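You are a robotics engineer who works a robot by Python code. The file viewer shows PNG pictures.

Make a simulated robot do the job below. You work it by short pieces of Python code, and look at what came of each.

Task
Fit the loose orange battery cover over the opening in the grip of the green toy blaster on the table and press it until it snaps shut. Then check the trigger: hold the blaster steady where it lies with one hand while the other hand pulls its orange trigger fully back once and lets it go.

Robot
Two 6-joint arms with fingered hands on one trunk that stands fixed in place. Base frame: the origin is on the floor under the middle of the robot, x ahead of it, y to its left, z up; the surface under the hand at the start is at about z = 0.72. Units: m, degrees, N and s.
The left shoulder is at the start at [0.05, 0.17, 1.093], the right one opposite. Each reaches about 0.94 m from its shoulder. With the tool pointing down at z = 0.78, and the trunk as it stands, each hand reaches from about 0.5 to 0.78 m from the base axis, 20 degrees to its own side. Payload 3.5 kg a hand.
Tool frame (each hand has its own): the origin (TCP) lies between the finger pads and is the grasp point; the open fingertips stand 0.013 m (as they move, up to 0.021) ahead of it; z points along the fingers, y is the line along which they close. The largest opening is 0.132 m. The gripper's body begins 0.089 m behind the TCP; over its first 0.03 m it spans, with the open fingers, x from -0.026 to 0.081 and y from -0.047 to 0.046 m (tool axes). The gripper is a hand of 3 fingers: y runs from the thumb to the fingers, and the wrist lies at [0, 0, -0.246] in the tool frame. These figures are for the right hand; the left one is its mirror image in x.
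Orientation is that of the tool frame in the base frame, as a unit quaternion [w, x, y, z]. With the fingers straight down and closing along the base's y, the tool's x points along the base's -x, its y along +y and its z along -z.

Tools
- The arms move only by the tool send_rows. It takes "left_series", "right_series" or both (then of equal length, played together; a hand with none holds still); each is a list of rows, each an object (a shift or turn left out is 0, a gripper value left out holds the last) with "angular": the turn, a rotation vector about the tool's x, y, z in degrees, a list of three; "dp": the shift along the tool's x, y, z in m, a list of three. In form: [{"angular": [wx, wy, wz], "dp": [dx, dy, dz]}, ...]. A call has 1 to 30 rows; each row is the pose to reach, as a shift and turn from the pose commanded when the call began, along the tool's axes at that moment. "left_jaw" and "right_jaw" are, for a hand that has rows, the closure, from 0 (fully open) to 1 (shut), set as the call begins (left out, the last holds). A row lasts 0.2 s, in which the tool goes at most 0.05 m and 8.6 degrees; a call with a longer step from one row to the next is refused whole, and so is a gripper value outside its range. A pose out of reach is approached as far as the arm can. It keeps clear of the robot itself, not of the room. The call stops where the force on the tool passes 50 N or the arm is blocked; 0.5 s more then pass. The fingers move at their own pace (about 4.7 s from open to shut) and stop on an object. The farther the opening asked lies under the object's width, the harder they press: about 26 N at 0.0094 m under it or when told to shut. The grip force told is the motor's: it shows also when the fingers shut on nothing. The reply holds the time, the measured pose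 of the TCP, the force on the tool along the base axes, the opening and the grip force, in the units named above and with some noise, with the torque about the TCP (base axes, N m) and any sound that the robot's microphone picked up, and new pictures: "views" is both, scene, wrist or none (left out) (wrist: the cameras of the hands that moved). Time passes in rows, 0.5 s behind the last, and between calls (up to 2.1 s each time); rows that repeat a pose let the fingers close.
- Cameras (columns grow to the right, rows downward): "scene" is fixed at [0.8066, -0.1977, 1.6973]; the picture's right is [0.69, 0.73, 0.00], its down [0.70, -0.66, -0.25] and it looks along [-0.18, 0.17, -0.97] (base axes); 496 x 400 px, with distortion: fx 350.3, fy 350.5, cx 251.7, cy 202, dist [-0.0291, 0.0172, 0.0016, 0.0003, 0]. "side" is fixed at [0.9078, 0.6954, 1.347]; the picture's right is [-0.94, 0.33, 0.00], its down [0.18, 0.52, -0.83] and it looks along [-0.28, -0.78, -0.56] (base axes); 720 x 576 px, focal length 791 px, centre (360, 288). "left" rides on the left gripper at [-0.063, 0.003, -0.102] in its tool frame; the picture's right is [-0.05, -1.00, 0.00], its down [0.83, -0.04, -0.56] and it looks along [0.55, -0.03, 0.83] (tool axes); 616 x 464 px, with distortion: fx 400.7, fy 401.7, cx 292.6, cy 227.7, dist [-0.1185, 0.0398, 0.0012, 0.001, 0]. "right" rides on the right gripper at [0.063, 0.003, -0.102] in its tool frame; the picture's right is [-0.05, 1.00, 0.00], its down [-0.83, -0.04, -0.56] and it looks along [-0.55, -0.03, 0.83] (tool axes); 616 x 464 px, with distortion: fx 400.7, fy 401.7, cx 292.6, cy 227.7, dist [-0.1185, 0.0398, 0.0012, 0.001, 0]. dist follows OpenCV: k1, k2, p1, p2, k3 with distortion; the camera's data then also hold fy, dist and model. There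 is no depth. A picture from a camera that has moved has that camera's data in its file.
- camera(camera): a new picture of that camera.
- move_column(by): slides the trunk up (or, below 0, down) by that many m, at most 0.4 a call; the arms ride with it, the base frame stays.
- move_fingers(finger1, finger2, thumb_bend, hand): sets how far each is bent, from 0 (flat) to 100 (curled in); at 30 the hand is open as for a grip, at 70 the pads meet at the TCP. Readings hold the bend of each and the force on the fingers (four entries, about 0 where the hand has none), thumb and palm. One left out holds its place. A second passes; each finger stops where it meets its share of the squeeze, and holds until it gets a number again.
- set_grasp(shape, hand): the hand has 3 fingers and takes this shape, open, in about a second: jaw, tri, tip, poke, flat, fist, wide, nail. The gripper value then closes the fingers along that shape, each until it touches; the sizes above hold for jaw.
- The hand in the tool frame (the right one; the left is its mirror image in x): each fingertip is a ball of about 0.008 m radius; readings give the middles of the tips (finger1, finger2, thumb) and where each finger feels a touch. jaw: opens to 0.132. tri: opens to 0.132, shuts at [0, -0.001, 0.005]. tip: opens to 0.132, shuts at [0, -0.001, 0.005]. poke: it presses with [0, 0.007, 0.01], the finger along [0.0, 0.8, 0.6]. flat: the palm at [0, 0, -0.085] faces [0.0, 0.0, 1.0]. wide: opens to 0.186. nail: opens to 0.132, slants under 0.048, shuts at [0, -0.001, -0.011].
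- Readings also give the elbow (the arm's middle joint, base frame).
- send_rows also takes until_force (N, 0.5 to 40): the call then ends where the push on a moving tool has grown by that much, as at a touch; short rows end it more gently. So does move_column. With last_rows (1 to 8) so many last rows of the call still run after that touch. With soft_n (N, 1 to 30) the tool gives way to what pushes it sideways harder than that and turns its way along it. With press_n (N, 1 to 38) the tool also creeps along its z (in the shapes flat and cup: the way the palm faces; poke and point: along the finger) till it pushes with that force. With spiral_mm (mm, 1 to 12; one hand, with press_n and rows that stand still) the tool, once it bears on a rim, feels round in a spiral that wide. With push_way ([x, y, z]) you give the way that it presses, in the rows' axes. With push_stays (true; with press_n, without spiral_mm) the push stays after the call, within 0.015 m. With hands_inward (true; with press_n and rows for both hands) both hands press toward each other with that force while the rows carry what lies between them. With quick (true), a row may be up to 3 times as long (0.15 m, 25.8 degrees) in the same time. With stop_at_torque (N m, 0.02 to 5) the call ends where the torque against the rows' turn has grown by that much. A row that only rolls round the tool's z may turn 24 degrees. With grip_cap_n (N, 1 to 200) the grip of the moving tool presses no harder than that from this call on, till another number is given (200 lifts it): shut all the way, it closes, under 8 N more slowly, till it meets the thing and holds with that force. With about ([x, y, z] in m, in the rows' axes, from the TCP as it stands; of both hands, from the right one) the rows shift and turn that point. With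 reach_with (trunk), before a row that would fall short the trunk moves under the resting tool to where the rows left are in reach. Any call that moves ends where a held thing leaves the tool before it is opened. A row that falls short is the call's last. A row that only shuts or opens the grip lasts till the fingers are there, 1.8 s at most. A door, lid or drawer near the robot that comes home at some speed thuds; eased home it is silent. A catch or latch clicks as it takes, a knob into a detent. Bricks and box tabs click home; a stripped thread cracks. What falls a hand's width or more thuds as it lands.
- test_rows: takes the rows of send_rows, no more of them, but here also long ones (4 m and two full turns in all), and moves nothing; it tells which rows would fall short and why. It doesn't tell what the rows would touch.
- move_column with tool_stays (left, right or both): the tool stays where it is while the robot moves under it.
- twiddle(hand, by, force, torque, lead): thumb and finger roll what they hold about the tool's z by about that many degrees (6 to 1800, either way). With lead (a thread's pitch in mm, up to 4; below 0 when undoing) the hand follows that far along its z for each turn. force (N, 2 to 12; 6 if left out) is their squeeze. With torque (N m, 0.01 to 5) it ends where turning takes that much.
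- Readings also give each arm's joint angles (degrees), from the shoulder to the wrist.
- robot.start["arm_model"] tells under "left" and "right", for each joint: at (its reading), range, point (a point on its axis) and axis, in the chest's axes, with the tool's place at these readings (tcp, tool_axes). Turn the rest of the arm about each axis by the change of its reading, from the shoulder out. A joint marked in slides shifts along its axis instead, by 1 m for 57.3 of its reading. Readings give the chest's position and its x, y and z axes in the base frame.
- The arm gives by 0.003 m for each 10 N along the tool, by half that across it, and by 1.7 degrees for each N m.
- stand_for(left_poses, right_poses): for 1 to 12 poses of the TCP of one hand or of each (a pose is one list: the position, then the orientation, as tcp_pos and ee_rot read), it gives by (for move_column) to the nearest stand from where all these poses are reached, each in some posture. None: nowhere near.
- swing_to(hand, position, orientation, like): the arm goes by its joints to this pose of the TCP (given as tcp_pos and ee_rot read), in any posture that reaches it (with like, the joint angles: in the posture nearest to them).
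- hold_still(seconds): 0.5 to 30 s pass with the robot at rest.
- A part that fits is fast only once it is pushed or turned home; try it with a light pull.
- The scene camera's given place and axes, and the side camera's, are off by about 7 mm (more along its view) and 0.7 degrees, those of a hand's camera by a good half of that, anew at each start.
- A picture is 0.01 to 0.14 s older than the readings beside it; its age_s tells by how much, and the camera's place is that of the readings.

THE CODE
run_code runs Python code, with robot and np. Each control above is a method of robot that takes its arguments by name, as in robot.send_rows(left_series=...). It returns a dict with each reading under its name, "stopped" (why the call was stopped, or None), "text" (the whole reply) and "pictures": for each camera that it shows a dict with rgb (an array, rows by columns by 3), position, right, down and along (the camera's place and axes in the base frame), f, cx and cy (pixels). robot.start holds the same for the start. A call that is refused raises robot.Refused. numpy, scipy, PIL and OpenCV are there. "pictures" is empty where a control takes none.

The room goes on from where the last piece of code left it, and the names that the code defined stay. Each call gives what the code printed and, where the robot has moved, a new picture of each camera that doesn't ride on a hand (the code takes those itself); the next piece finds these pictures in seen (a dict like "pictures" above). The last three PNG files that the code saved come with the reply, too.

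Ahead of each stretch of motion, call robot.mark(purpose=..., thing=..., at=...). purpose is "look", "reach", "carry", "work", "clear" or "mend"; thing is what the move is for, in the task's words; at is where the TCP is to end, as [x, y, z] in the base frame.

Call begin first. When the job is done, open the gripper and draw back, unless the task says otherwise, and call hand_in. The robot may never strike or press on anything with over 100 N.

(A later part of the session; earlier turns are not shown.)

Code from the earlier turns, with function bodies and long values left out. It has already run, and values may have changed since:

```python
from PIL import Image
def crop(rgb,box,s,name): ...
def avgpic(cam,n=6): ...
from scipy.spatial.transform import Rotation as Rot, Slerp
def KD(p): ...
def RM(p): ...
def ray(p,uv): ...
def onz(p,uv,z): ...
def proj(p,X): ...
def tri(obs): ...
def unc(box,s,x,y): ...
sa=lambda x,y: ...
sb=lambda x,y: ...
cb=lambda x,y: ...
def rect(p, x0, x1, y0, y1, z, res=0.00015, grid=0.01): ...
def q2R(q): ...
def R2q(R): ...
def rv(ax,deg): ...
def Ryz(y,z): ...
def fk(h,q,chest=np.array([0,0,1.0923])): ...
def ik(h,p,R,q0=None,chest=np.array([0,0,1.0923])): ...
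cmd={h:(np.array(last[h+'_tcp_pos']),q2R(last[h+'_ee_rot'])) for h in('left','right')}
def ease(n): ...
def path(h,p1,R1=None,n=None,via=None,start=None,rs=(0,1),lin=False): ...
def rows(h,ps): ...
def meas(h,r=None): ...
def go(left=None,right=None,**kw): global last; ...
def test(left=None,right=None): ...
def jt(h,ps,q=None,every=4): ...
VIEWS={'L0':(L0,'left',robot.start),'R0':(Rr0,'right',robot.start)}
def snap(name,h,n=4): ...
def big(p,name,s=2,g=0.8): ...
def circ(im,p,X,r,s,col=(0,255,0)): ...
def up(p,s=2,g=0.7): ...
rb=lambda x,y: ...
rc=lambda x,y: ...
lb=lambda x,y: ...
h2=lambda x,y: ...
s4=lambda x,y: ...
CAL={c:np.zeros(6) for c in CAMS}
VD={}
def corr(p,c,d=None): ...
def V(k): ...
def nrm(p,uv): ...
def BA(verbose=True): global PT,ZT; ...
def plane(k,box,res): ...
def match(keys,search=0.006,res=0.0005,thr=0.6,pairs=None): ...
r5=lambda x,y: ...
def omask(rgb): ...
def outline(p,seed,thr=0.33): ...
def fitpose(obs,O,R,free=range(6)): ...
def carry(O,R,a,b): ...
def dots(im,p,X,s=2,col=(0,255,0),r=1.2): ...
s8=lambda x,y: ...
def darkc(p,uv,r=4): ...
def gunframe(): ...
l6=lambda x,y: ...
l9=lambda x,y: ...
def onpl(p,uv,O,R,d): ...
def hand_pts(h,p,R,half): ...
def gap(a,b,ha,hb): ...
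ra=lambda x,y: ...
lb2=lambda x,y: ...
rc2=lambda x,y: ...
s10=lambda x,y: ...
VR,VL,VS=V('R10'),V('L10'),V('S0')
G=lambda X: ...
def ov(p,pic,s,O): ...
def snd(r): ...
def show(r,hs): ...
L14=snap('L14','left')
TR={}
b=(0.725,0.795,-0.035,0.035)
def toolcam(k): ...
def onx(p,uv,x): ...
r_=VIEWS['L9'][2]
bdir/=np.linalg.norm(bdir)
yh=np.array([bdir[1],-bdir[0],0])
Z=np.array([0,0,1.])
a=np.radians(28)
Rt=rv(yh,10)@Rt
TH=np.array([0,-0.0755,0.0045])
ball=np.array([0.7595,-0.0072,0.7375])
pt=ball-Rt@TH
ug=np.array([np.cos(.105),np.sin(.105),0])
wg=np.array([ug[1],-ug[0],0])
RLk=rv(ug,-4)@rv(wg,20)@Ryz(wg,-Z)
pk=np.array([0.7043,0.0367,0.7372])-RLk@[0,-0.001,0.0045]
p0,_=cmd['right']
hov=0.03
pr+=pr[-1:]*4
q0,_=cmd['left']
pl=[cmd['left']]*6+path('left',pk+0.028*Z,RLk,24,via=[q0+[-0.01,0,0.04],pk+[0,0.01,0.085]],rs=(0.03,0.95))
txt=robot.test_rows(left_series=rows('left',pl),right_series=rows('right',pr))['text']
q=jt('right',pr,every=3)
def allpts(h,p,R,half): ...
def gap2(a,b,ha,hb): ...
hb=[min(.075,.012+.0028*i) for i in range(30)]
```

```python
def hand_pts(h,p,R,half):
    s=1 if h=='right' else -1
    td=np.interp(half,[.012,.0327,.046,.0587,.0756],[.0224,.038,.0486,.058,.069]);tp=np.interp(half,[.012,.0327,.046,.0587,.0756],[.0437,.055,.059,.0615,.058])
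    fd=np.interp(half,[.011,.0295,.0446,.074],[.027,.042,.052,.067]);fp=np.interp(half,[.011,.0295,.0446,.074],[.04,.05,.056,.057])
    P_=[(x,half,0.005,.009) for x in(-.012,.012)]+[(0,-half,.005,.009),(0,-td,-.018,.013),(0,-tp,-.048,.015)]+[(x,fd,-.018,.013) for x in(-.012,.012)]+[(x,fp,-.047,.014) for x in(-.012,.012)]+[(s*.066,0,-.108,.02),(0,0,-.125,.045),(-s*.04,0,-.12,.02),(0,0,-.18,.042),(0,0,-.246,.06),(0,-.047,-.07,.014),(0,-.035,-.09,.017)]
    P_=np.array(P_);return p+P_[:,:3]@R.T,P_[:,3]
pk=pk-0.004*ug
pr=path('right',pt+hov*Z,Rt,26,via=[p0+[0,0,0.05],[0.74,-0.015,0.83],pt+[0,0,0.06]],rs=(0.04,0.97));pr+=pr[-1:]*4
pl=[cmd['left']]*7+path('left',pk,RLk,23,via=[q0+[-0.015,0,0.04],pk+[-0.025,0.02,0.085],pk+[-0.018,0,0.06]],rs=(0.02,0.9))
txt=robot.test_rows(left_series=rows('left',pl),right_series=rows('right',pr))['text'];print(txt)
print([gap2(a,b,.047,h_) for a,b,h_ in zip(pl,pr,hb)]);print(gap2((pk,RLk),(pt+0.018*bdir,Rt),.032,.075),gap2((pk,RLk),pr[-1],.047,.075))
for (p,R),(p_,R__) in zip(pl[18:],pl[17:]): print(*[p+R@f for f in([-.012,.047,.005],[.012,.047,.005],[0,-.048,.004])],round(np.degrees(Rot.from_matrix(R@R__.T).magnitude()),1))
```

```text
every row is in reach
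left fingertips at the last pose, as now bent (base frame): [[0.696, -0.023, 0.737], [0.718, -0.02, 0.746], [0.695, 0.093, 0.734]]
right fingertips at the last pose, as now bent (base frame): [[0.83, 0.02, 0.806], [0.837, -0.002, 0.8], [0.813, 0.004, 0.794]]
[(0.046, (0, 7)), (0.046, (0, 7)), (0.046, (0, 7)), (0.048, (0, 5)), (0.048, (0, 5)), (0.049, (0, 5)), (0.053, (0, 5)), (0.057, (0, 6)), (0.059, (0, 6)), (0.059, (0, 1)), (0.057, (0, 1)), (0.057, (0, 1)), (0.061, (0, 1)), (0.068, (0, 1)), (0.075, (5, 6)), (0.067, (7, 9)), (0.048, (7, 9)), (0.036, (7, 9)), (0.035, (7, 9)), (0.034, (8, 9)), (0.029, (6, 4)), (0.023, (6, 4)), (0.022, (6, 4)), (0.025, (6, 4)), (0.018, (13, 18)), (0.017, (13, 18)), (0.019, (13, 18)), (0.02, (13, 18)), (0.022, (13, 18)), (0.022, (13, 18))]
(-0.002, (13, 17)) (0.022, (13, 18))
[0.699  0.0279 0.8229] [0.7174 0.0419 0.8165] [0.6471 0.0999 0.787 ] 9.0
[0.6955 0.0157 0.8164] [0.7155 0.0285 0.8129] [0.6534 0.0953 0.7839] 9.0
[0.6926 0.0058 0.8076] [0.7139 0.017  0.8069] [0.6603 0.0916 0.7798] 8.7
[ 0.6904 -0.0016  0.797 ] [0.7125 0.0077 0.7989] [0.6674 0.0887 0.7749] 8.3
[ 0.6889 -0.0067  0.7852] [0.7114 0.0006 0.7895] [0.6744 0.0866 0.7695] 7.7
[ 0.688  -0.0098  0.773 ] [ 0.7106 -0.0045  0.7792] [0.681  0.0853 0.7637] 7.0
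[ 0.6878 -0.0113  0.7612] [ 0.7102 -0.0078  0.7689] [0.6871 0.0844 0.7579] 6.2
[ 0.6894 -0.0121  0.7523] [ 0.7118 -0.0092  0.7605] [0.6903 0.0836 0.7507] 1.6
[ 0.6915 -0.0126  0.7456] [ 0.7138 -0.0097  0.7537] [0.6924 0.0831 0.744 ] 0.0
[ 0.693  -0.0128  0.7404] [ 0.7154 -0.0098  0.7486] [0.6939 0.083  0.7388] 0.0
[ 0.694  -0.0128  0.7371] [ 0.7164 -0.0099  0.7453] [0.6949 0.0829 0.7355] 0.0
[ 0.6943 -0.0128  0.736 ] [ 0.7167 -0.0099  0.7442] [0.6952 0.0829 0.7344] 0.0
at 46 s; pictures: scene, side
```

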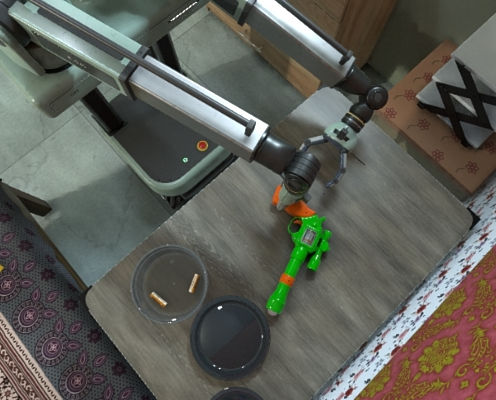

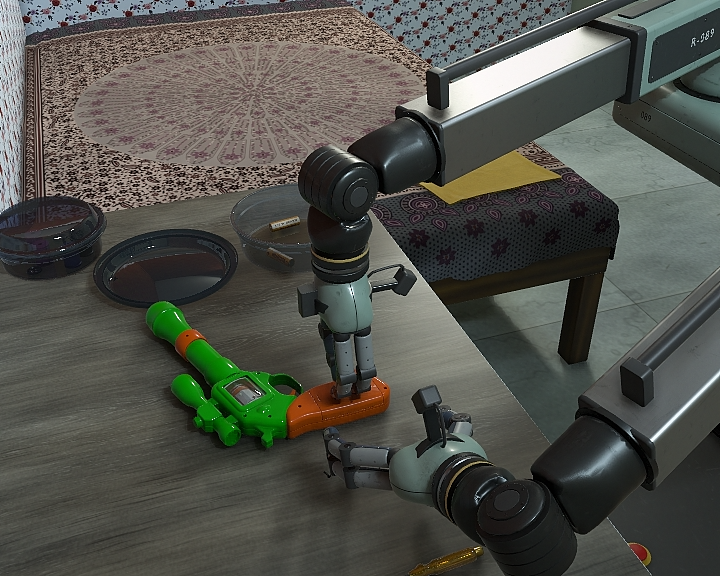

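```python
a=np.radians(28);Rt=rv(yh,12)@Ryz(np.cos(a)*yh+np.sin(a)*Z,np.sin(a)*yh-np.cos(a)*Z)
ball=np.array([0.7600,-0.0058,0.738]);pt=ball-Rt@TH
RLk=rv(ug,-6)@rv(wg,18)@Ryz(wg,-Z); pk=np.array([0.7043,0.0367,0.7378])-RLk@[0,-0.001,0.0045]-0.003*ug
hov=0.028
pr=path('right',pt+hov*Z,Rt,23,via=[p0+[0,0,0.05],[0.74,-0.015,0.83],pt+[0,0,0.06]],rs=(0.04,0.97));pr+=pr[-1:]*7
pl=[cmd['left']]*4+path('left',pk,RLk,26,via=[q0+[-0.015,0,0.04],pk+[-0.025,0.02,0.085],pk+[-0.016,0,0.06]],rs=(0.02,0.9))
txt=robot.test_rows(left_series=rows('left',pl),right_series=rows('right',pr))['text'];print(txt)
g=[gap2(a_,b,.046,h_) for a_,b,h_ in zip(pl,pr,hb)];print(min(g),gap2((pk,RLk),(pt+0.018*bdir,Rt),.032,.075))
if 'every row is in reach' in txt and min(g)[0]>0.012:
    robot.mark(purpose='reach',thing='green toy blaster (left hand) and its orange trigger (right hand)',at=pk.tolist())
    r=go(pl,pr,left_jaw=0.42,right_jaw=0.0);snd(r)
    L15=snap('L15','left');R15=snap('R15','right');S15,_=avgpic('side')
    Image.fromarray(up(R15)).save('a.png');Image.fromarray(up(L15)).save('b.png')
    crop(up(S15,1),(220,300,420,460),6,'c.png')
```

```text
every row is in reach
left fingertips at the last pose, as now bent (base frame): [[0.697, -0.023, 0.74], [0.72, -0.02, 0.748], [0.696, 0.093, 0.733]]
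right fingertips at the last pose, as now bent (base frame): [[0.831, 0.02, 0.804], [0.838, -0.002, 0.798], [0.814, 0.005, 0.792]]
(0.02, (6, 4)) (0.01, (13, 17))
t 54.2 stopped None {"left joints allow a turn about the tool's z of": [100.0, -240.0], "right joints allow a turn about the tool's z of": [180.0, -160.0], 'chest position': [0.0002, -0.0004, 1.0923]}
left {'tcp_pos': [0.7011, 0.036, 0.7424], 'ee_rot': [0.043, 0.984, 0.061, 0.159], 'wrist_force': [0.4, -0.4, 0.9], 'torque': [-0.01, 0.01, 0.0], 'finger_gap': 0.0765, 'gripper_force': 0.0, 'shape': 'jaw', 'bend': [47.0, 47.0, 47.0], 'finger forces': [0.0, 0.0, 0.1, 0.0, 0.0, 0.0], 'fingertips': [[-0.012, 0.046, 0.0048], [0.012, 0.0465, 0.0053], [0.0002, -0.0472, 0.0039]], 'joint angles': [-11.7, 78.7, 0.0, 10.1, 0.0, -59.7, -71.2]}
  cmd [0.7    0.0357 0.7422]
right {'tcp_pos': [0.8236, 0.0052, 0.8005], 'ee_rot': [0.055, 0.594, 0.761, 0.256], 'wrist_force': [-0.6, -0.4, -0.7], 'torque': [-0.03, -0.01, 0.01], 'finger_gap': 0.1319, 'gripper_force': 0.0, 'shape': 'jaw', 'bend': [30.0, 30.0, 29.0], 'finger forces': [0.1, 0.0, 0.1, 0.0, 0.1, 0.0], 'fingertips': [[0.0113, 0.0738, 0.0067], [-0.0117, 0.074, 0.0051], [-0.0006, -0.076, 0.0036]], 'joint angles': [-8.2, 83.4, 0.0, 15.4, 18.0, -58.2, -12.0]}
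  cmd [0.8241 0.0055 0.8046]
['t: 54.2']
at 54 s; pictures: scene, side, a.png, b.png, c.png
```

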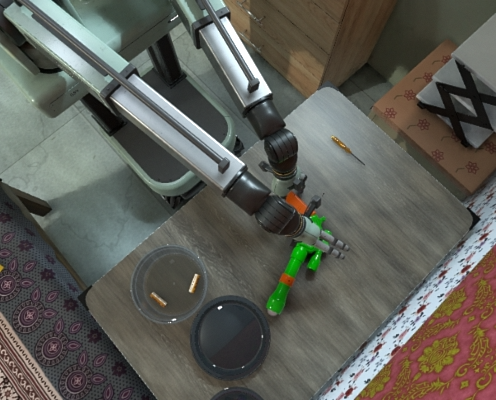

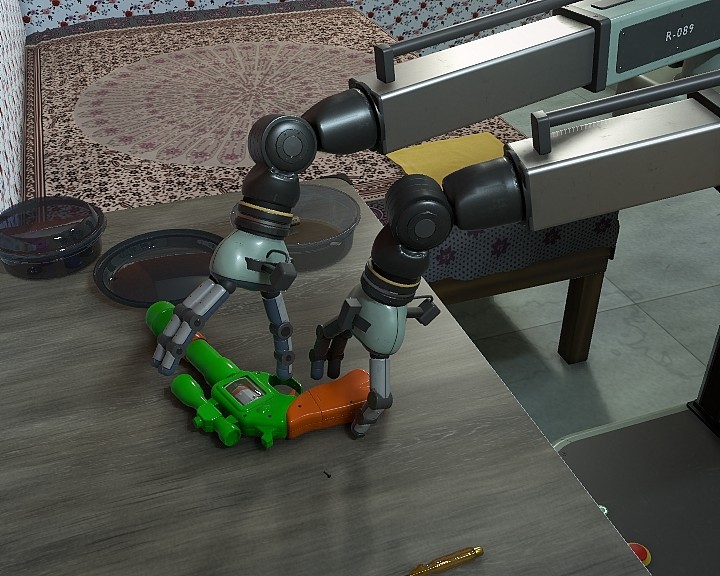

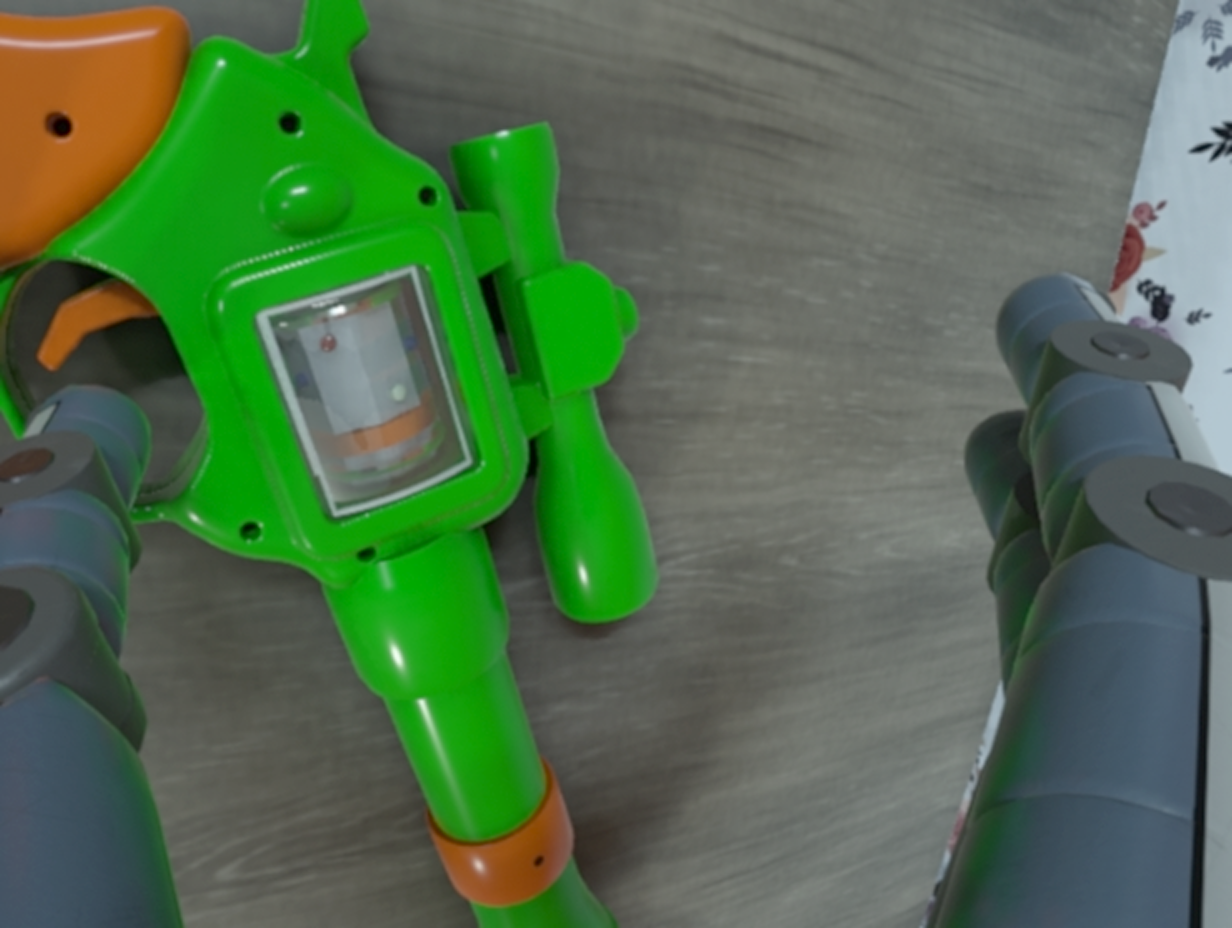

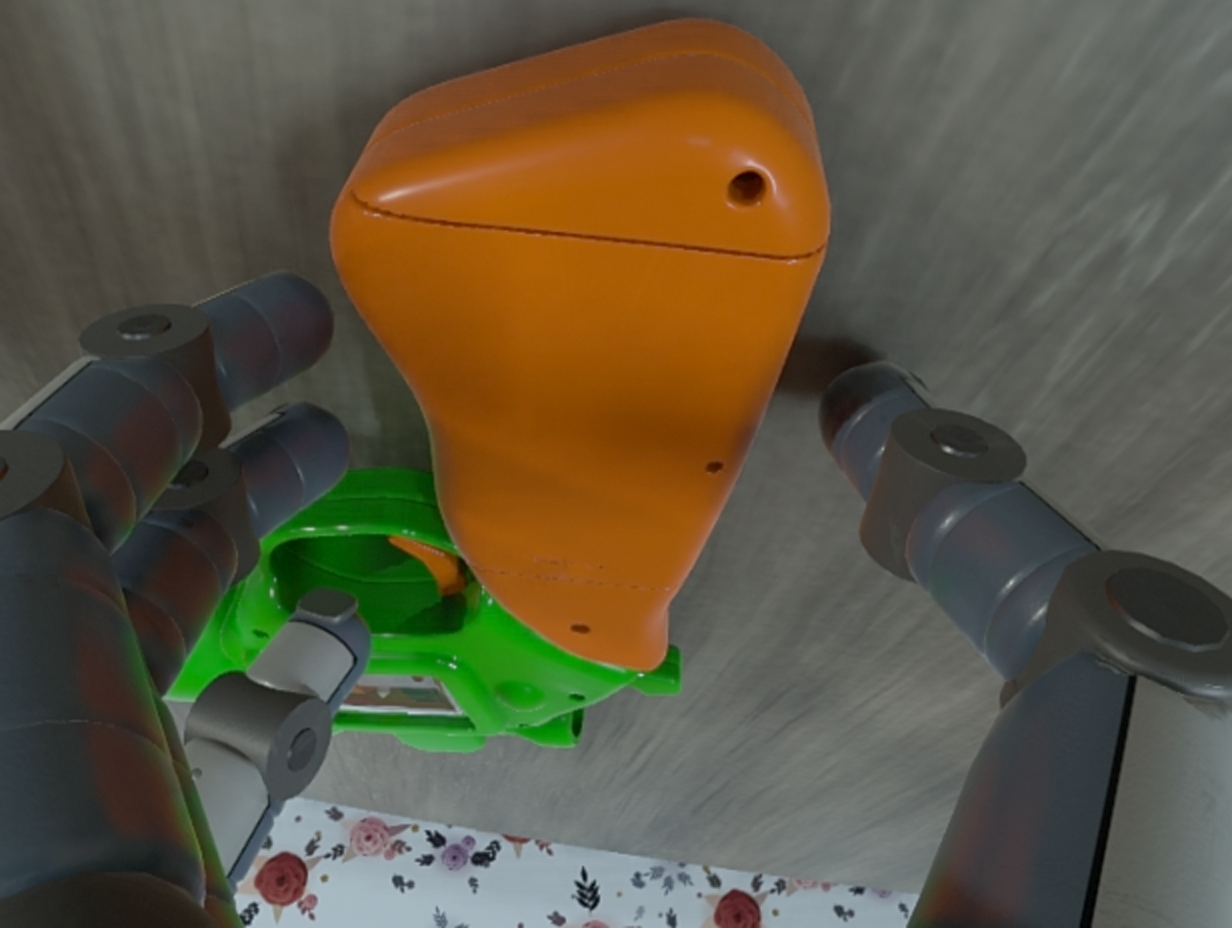

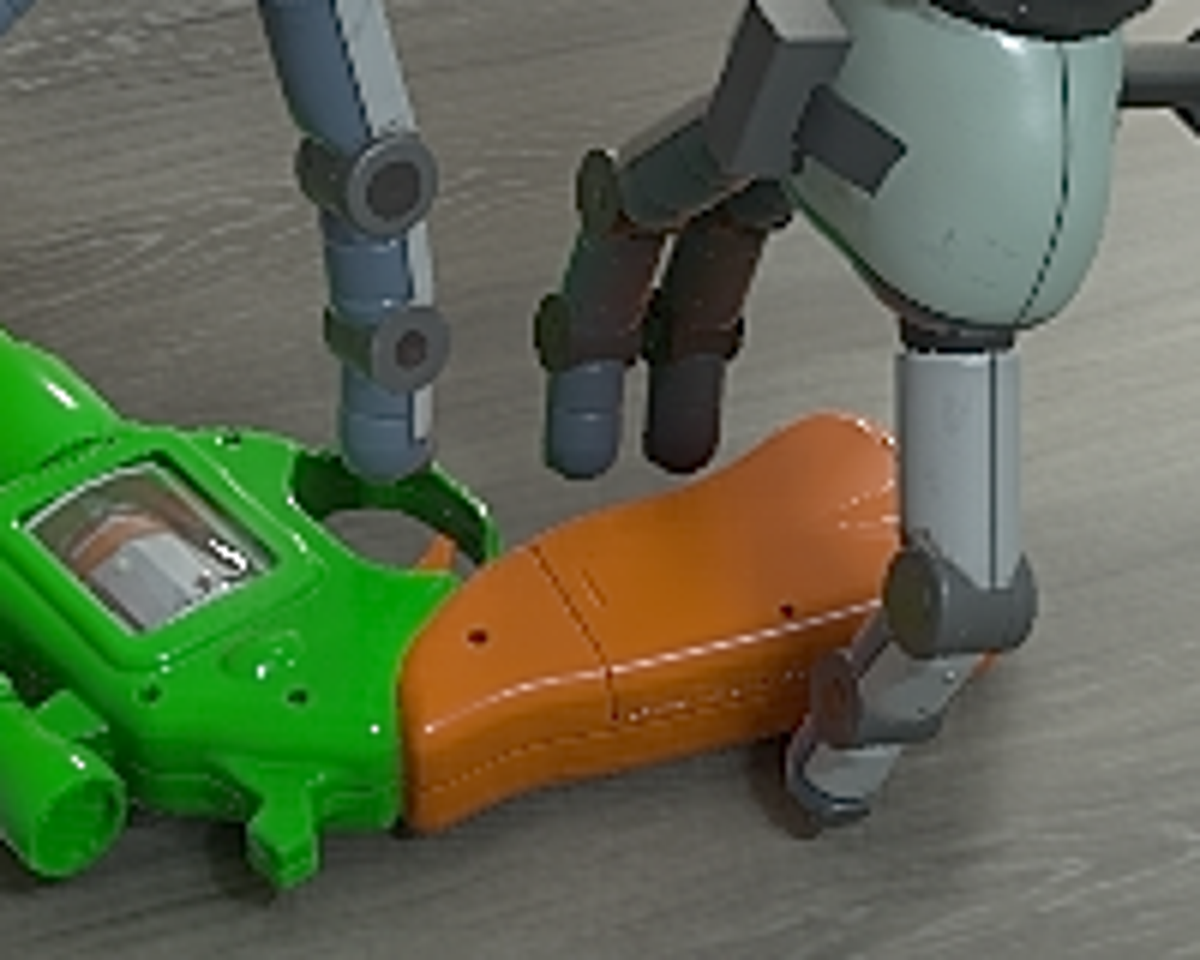

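```python
robot.mark(purpose='work',thing='green toy blaster',at=pk.tolist())
r=go([cmd['left']]*7,left_jaw=1.0,grip_cap_n=20);snd(r)
L16=snap('L16','left');R16=snap('R16','right');S16,_=avgpic('side')
Image.fromarray(up(R16)).save('a.png');Image.fromarray(up(L16)).save('b.png')
crop(up(S16,1),(220,300,420,460),6,'c.png')
```

```text
t 56.9 stopped None {"left joints allow a turn about the tool's z of": [100.0, -240.0], 'chest position': [0.0002, -0.0004, 1.0923]}
left {'tcp_pos': [0.7012, 0.0362, 0.7424], 'ee_rot': [0.043, 0.984, 0.06, 0.159], 'wrist_force': [-0.3, 0.0, 1.4], 'mean force': [0.17, 0.08, -0.04], 'torque': [0.01, 0.0, 0.02], 'finger_gap': 0.0457, 'gripper_force': 20.2, 'shape': 'jaw', 'bend': [56.0, 57.0, 56.0], 'finger forces': [9.7, 9.6, 0.0, 0.0, 19.7, 0.1], 'fingertips': [[-0.0117, 0.0316, 0.005], [0.0119, 0.0306, 0.0053], [0.0003, -0.0308, 0.0042]], 'touch': [[-0.0127, 0.027, 0.0043], [0.0118, 0.0254, 0.0048], [-0.0013, -0.0262, 0.004]], 'joint angles': [-11.7, 78.7, 0.0, 10.1, -0.1, -59.7, -71.1]}
  cmd [0.7    0.0357 0.7422]
['t: 56.9']
at 57 s; pictures: scene, side, a.png, b.png, c.png
```

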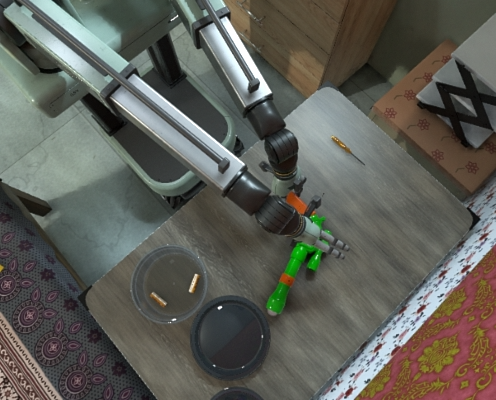

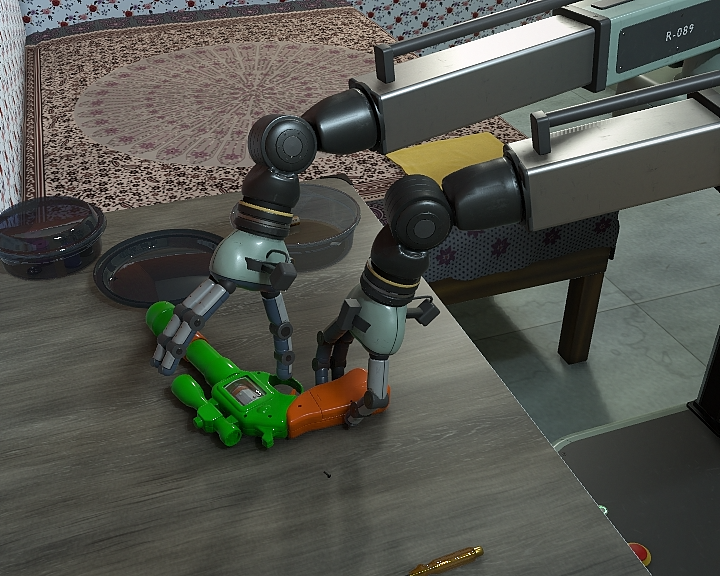

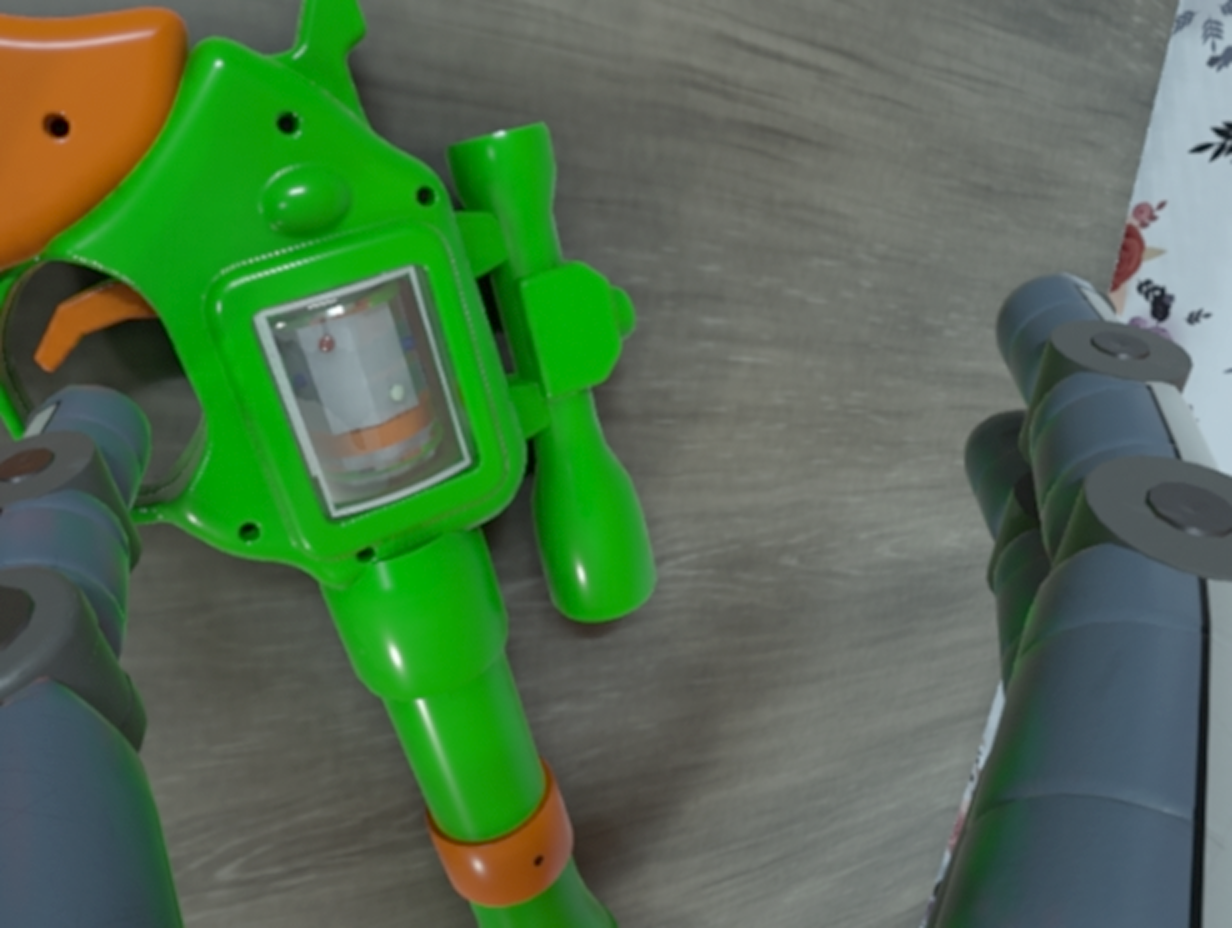

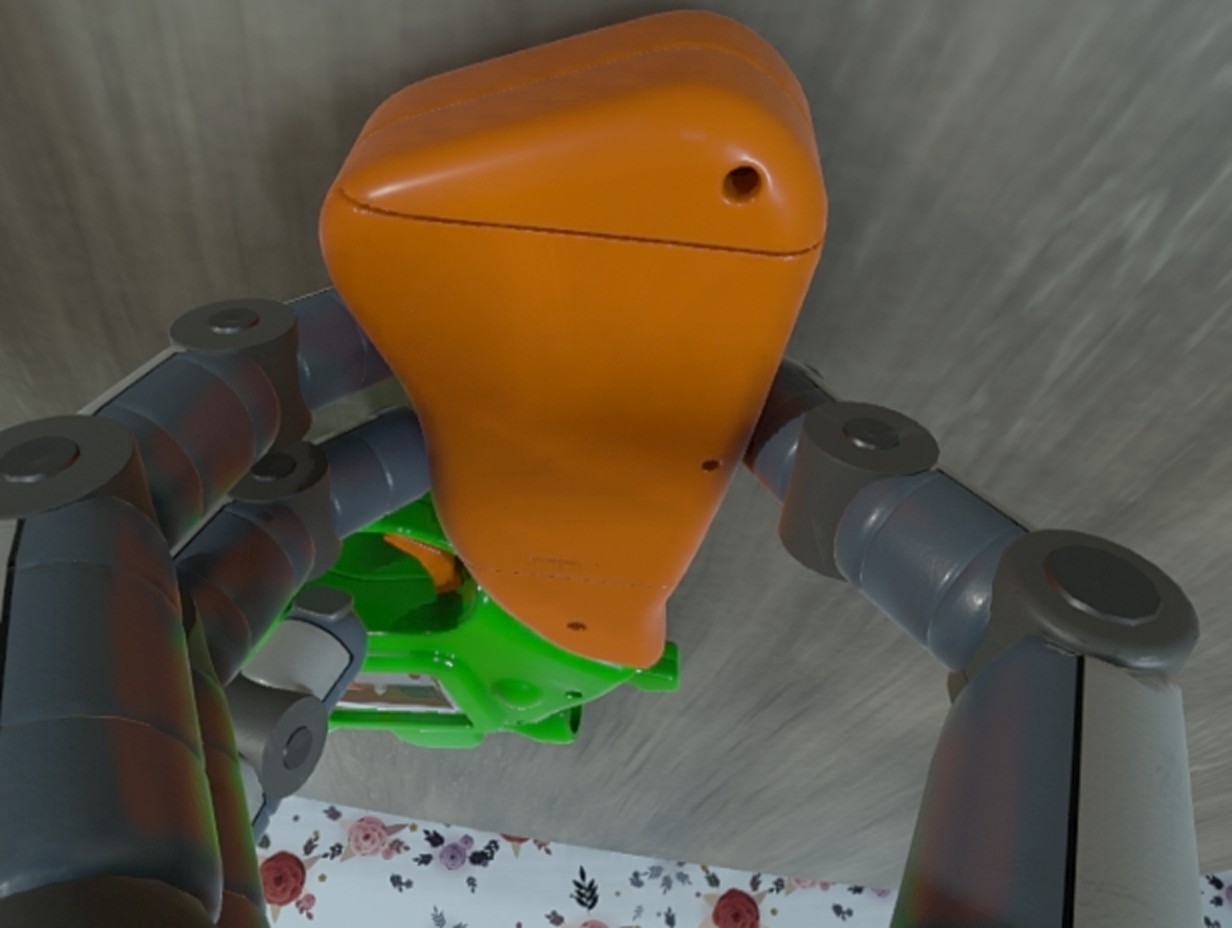

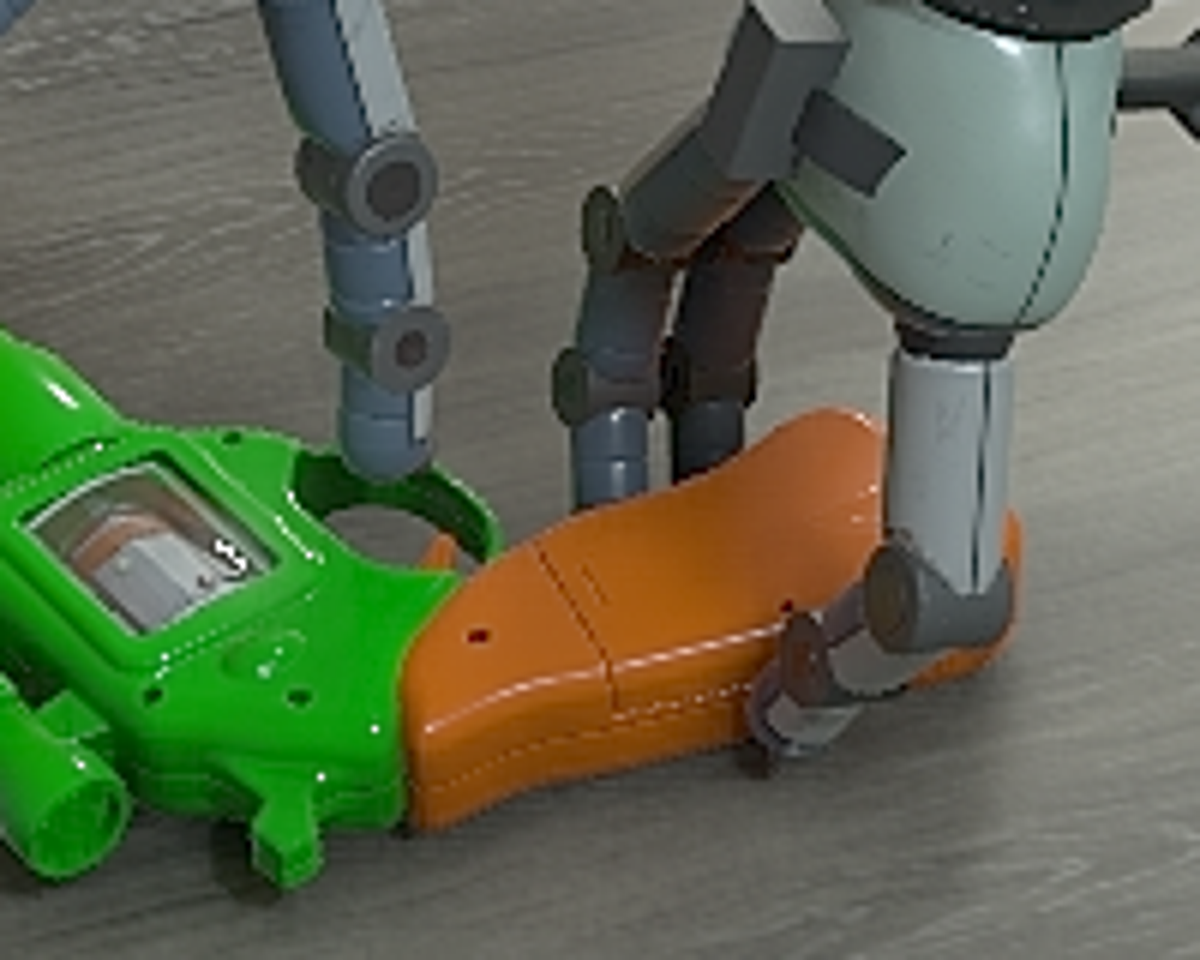

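```python
s6=lambda x,y:unc((220,300),6,x,y);VR=V('R16');VL=V('L16')
for nme,o in {'ball':[(VR,h2(96,438)),(VS,s6(386,437)),(VL,h2(322,636))],'tip':[(VR,h2(43,364)),(VS,s6(444,537)),(VL,h2(386,538))],'hole1':[(VR,h2(57,125)),(VS,s6(479,636)),(VL,h2(576,626))],'hole4':[(VR,h2(288,123)),(VS,s6(299,697)),(VL,h2(574,694))],'hole6':[(VR,h2(248,531)),(VS,s6(233,438))]}.items(): print(nme,*tri(o),PT.get(nme))
t,R=meas('right');print('thumb',t+R@TH)
im=rect(VR,0.73,0.79,-0.03,0.03,0.7412,res=0.00007);Image.fromarray(im).save('a.png')
```

```text
ball [ 0.7572 -0.0031  0.7622] [0.0012, 0.001, 0.0005] None
tip [0.7484 0.0052 0.7424] [0.0006, 0.0001, 0.0007] None
hole1 [0.7525 0.0455 0.7521] [0.0005, 0.0003, 0.0004] [0.7524 0.0436 0.751 ]
hole4 [0.7879 0.0503 0.7522] [0.0004, 0.0002, 0.0003] [0.7879 0.0488 0.7512]
hole6 [ 0.7827 -0.0228  0.7548] [0.0, 0.0] [ 0.7832 -0.0259  0.7526]
thumb [ 0.7592 -0.0057  0.7623]
at 57 s; pictures: a.png
```

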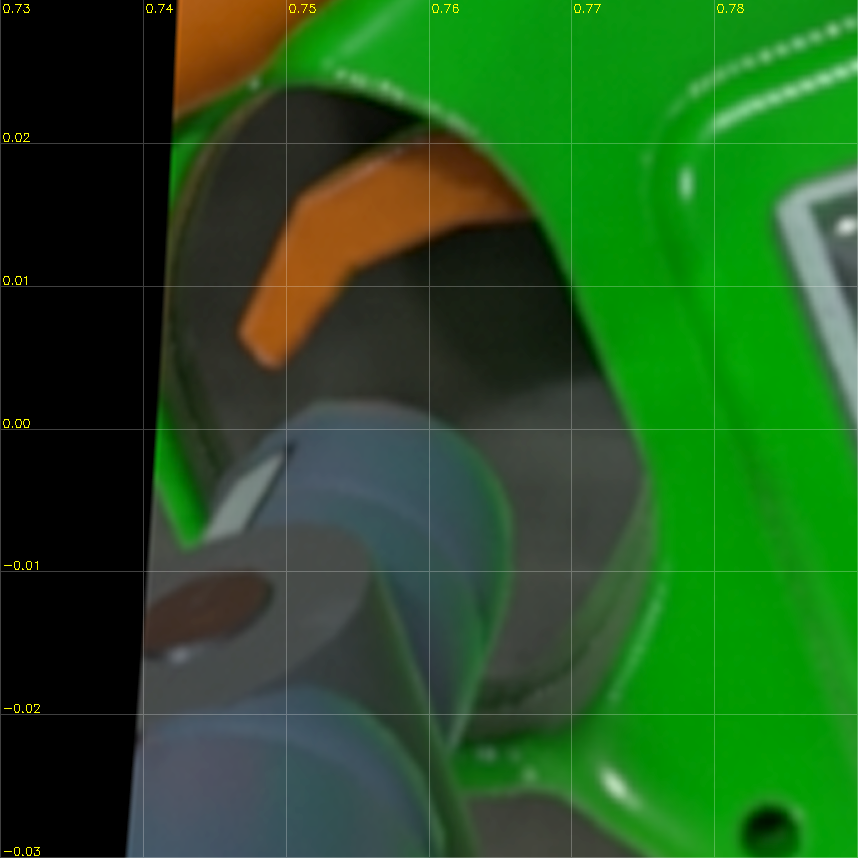

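```python
p0,R_=cmd['right'];p1=p0+[0.0018,0,-0.0237]
robot.mark(purpose='reach',thing='orange trigger',at=(p1-[0.0005,0.0003,0.004]).tolist())
r=go(right=path('right',p1,None,9,via=[p0+[0.002,0,-0.008]]),until_force=3);snd(r)
L17=snap('L17','left');R17=snap('R17','right');S17,_=avgpic('side')
crop(up(R17,1),(0,90,260,300),4,'a.png');crop(up(L17,1),(120,200,360,390),5,'b.png')
crop(up(S17,1),(220,300,420,460),6,'c.png')
```

```text
t 59.0 stopped None {"right joints allow a turn about the tool's z of": [180.0, -160.0], 'chest position': [0.0002, -0.0004, 1.0923]}
right {'tcp_pos': [0.8252, 0.0054, 0.7782], 'ee_rot': [0.055, 0.594, 0.761, 0.256], 'wrist_force': [0.8, -1.6, 0.2], 'torque': [-0.02, 0.02, 0.01], 'finger_gap': 0.1319, 'gripper_force': 0.2, 'shape': 'jaw', 'bend': [30.0, 30.0, 29.0], 'finger forces': [0.0, 0.0, 0.0, 0.1, 0.0, 0.0], 'fingertips': [[0.0113, 0.0738, 0.0067], [-0.0117, 0.074, 0.0051], [-0.0006, -0.076, 0.0036]], 'joint angles': [-8.1, 81.6, 0.0, 15.6, 18.4, -56.5, -12.8]}
  cmd [0.8259 0.0055 0.7809]
['t: 59.0']
at 59 s; pictures: scene, side, a.png, b.png, c.png
```

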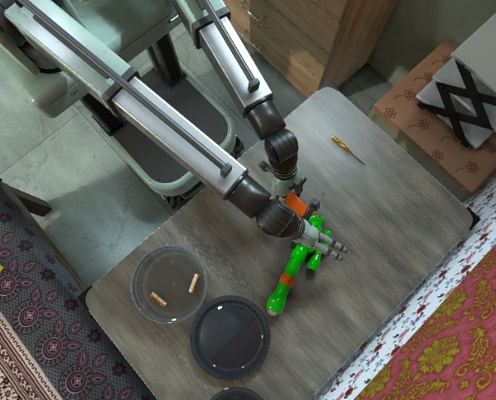

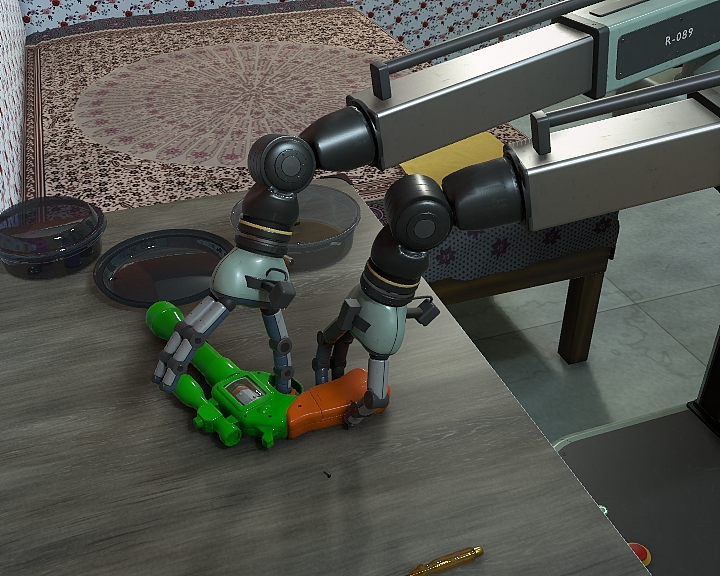

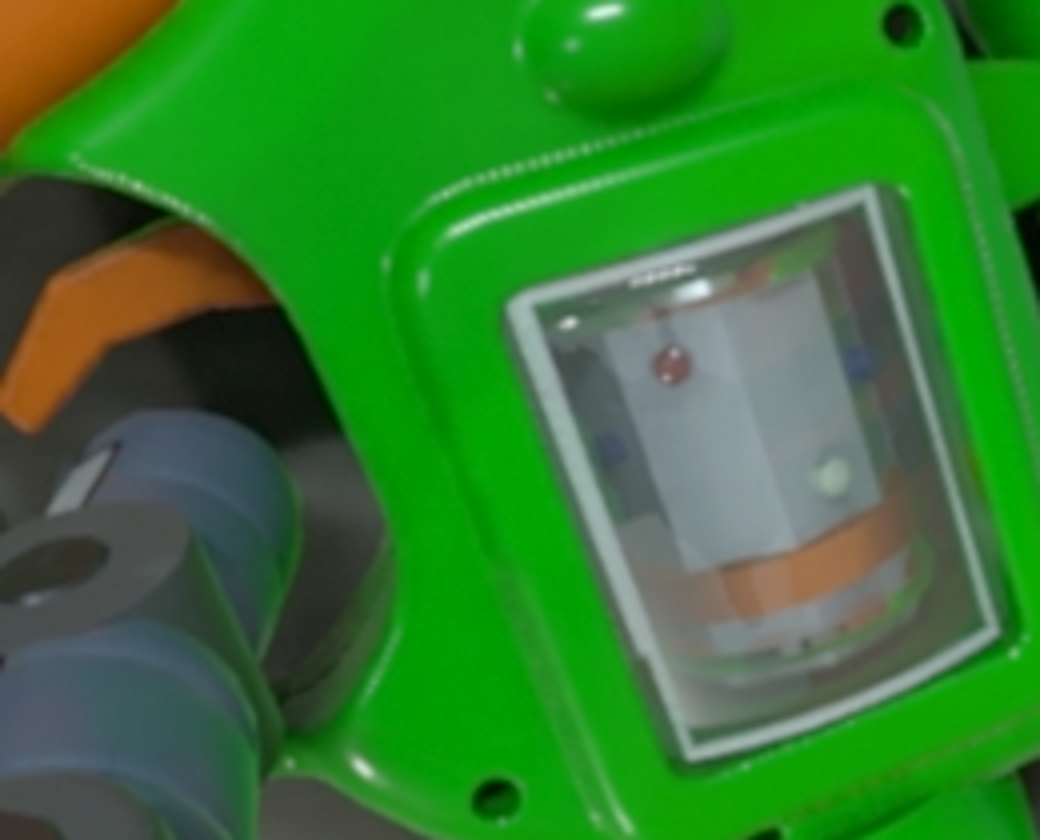

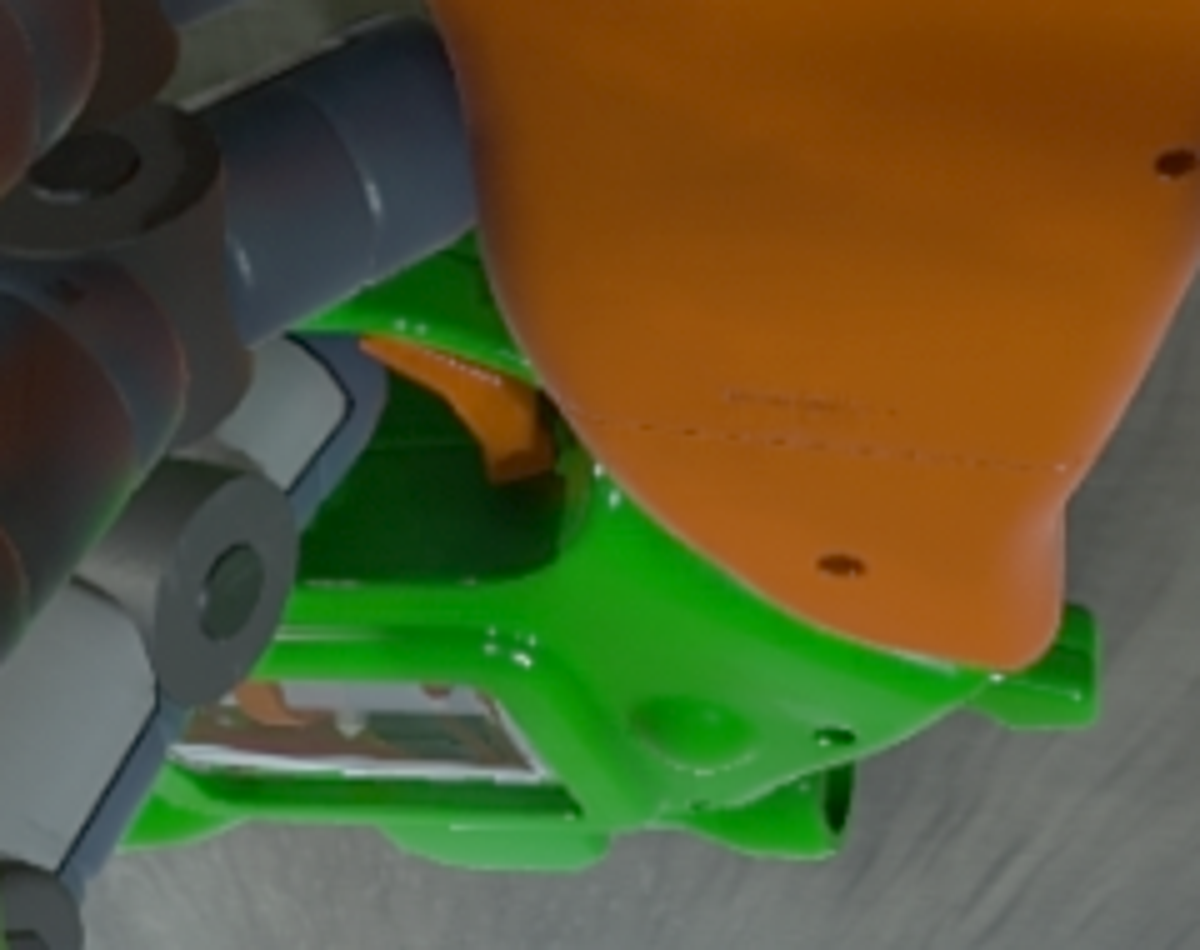

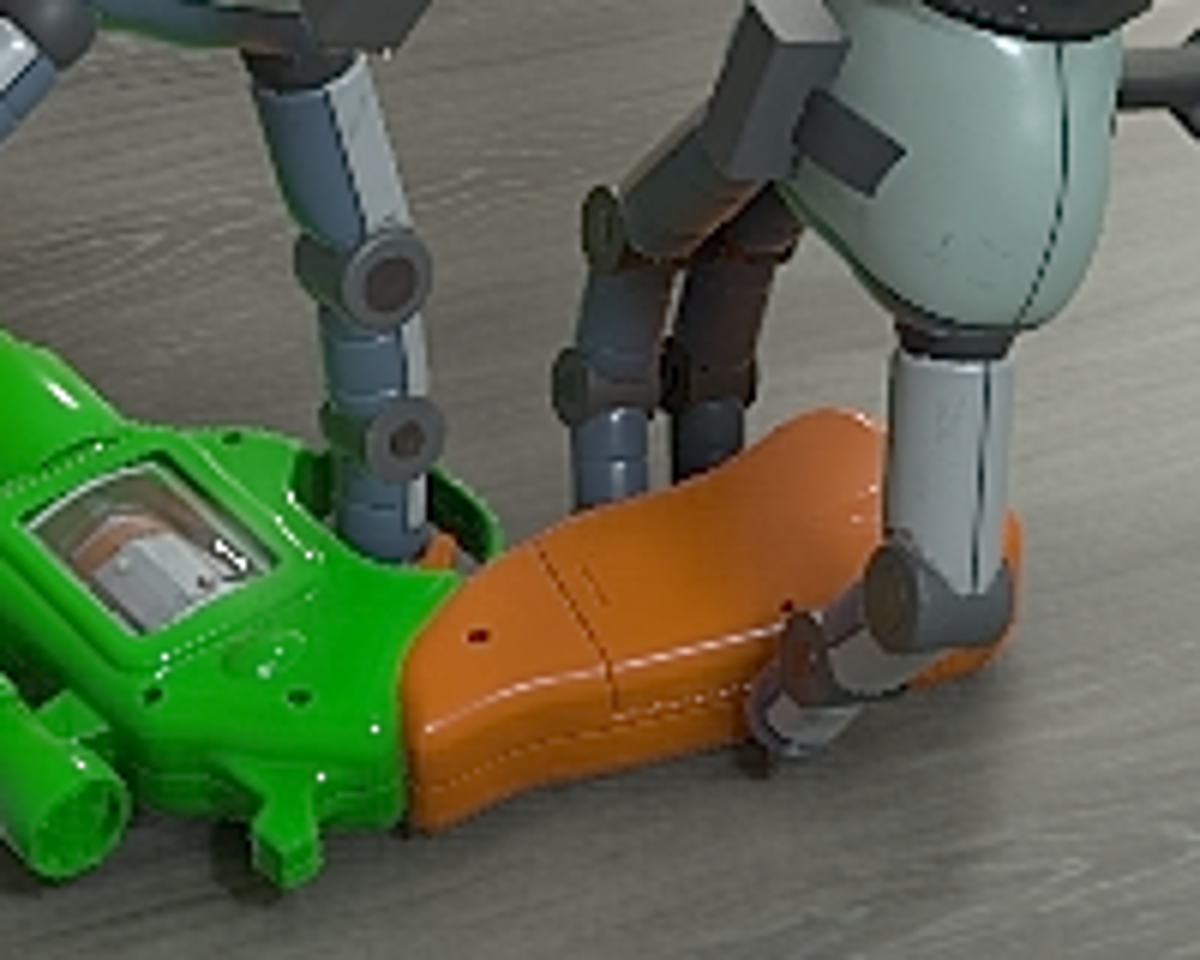

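```python
p0,R_=cmd['right'];PT0=p0.copy();p1=p0+0.0145*bdir+[0.0003,0,-0.001]
robot.mark(purpose='work',thing='orange trigger',at=(p1-[0.0005,0.0003,0.003]).tolist())
r=go(right=path('right',p1,None,9,via=[p0+0.006*bdir-[0,0,0.001]]),until_force=20);snd(r);show(r,['left'])
L18=snap('L18','left');R18=snap('R18','right');S18,_=avgpic('side')
crop(up(R18,1),(0,90,260,300),4,'a.png');crop(up(L18,1),(120,200,360,390),5,'b.png')
crop(up(S18,1),(120,280,420,460),4,'c.png')
```

```text
t 61.4 stopped None {"right joints allow a turn about the tool's z of": [180.0, -160.0], 'chest position': [0.0002, -0.0004, 1.0923], 'heard': 'click'}
right {'tcp_pos': [0.8216, 0.0181, 0.7752], 'ee_rot': [0.058, 0.591, 0.763, 0.255], 'wrist_force': [2.7, -3.5, 0.3], 'torque': [-0.11, -0.06, 0.22], 'finger_gap': 0.1319, 'gripper_force': 0.0, 'shape': 'jaw', 'bend': [30.0, 30.0, 30.0], 'finger forces': [0.1, 0.0, 0.0, 0.0, 3.7, 0.1], 'fingertips': [[0.0113, 0.0738, 0.0067], [-0.0117, 0.074, 0.0051], [0.0003, -0.0748, 0.0047]], 'touch': [None, None, [0.0043, -0.0828, 0.0032]], 'joint angles': [-9.2, 81.4, 0.0, 15.6, 17.8, -55.9, -12.0]}
  cmd [0.8219 0.0193 0.7799]
['t: 61.4', 'heard: click']
t 61.4 stopped None {"right joints allow a turn about the tool's z of": [180.0, -160.0], 'chest position': [0.0002, -0.0004, 1.0923], 'heard': 'click'}
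left {'tcp_pos': [0.6992, 0.0356, 0.7421], 'ee_rot': [0.043, 0.984, 0.061, 0.159], 'wrist_force': [-1.5, 2.6, 0.2], 'torque': [0.05, 0.05, 0.11], 'finger_gap': 0.0457, 'gripper_force': 19.9, 'shape': 'jaw', 'bend': [56.0, 57.0, 56.0], 'finger forces': [9.2, 9.3, 0.0, 0.1, 21.2, 0.1], 'fingertips': [[-0.0117, 0.0316, 0.005], [0.0119, 0.0306, 0.0053], [0.0003, -0.0308, 0.0042]], 'touch': [[-0.0129, 0.0259, 0.0049], [0.0116, 0.0226, 0.0043], [-0.0011, -0.0256, 0.0031]], 'joint angles': [-11.7, 78.7, 0.0, 10.0, -0.1, -59.7, -71.1]}
  cmd [0.7    0.0357 0.7422]
at 61 s; pictures: scene, side, a.png, b.png, c.png
```

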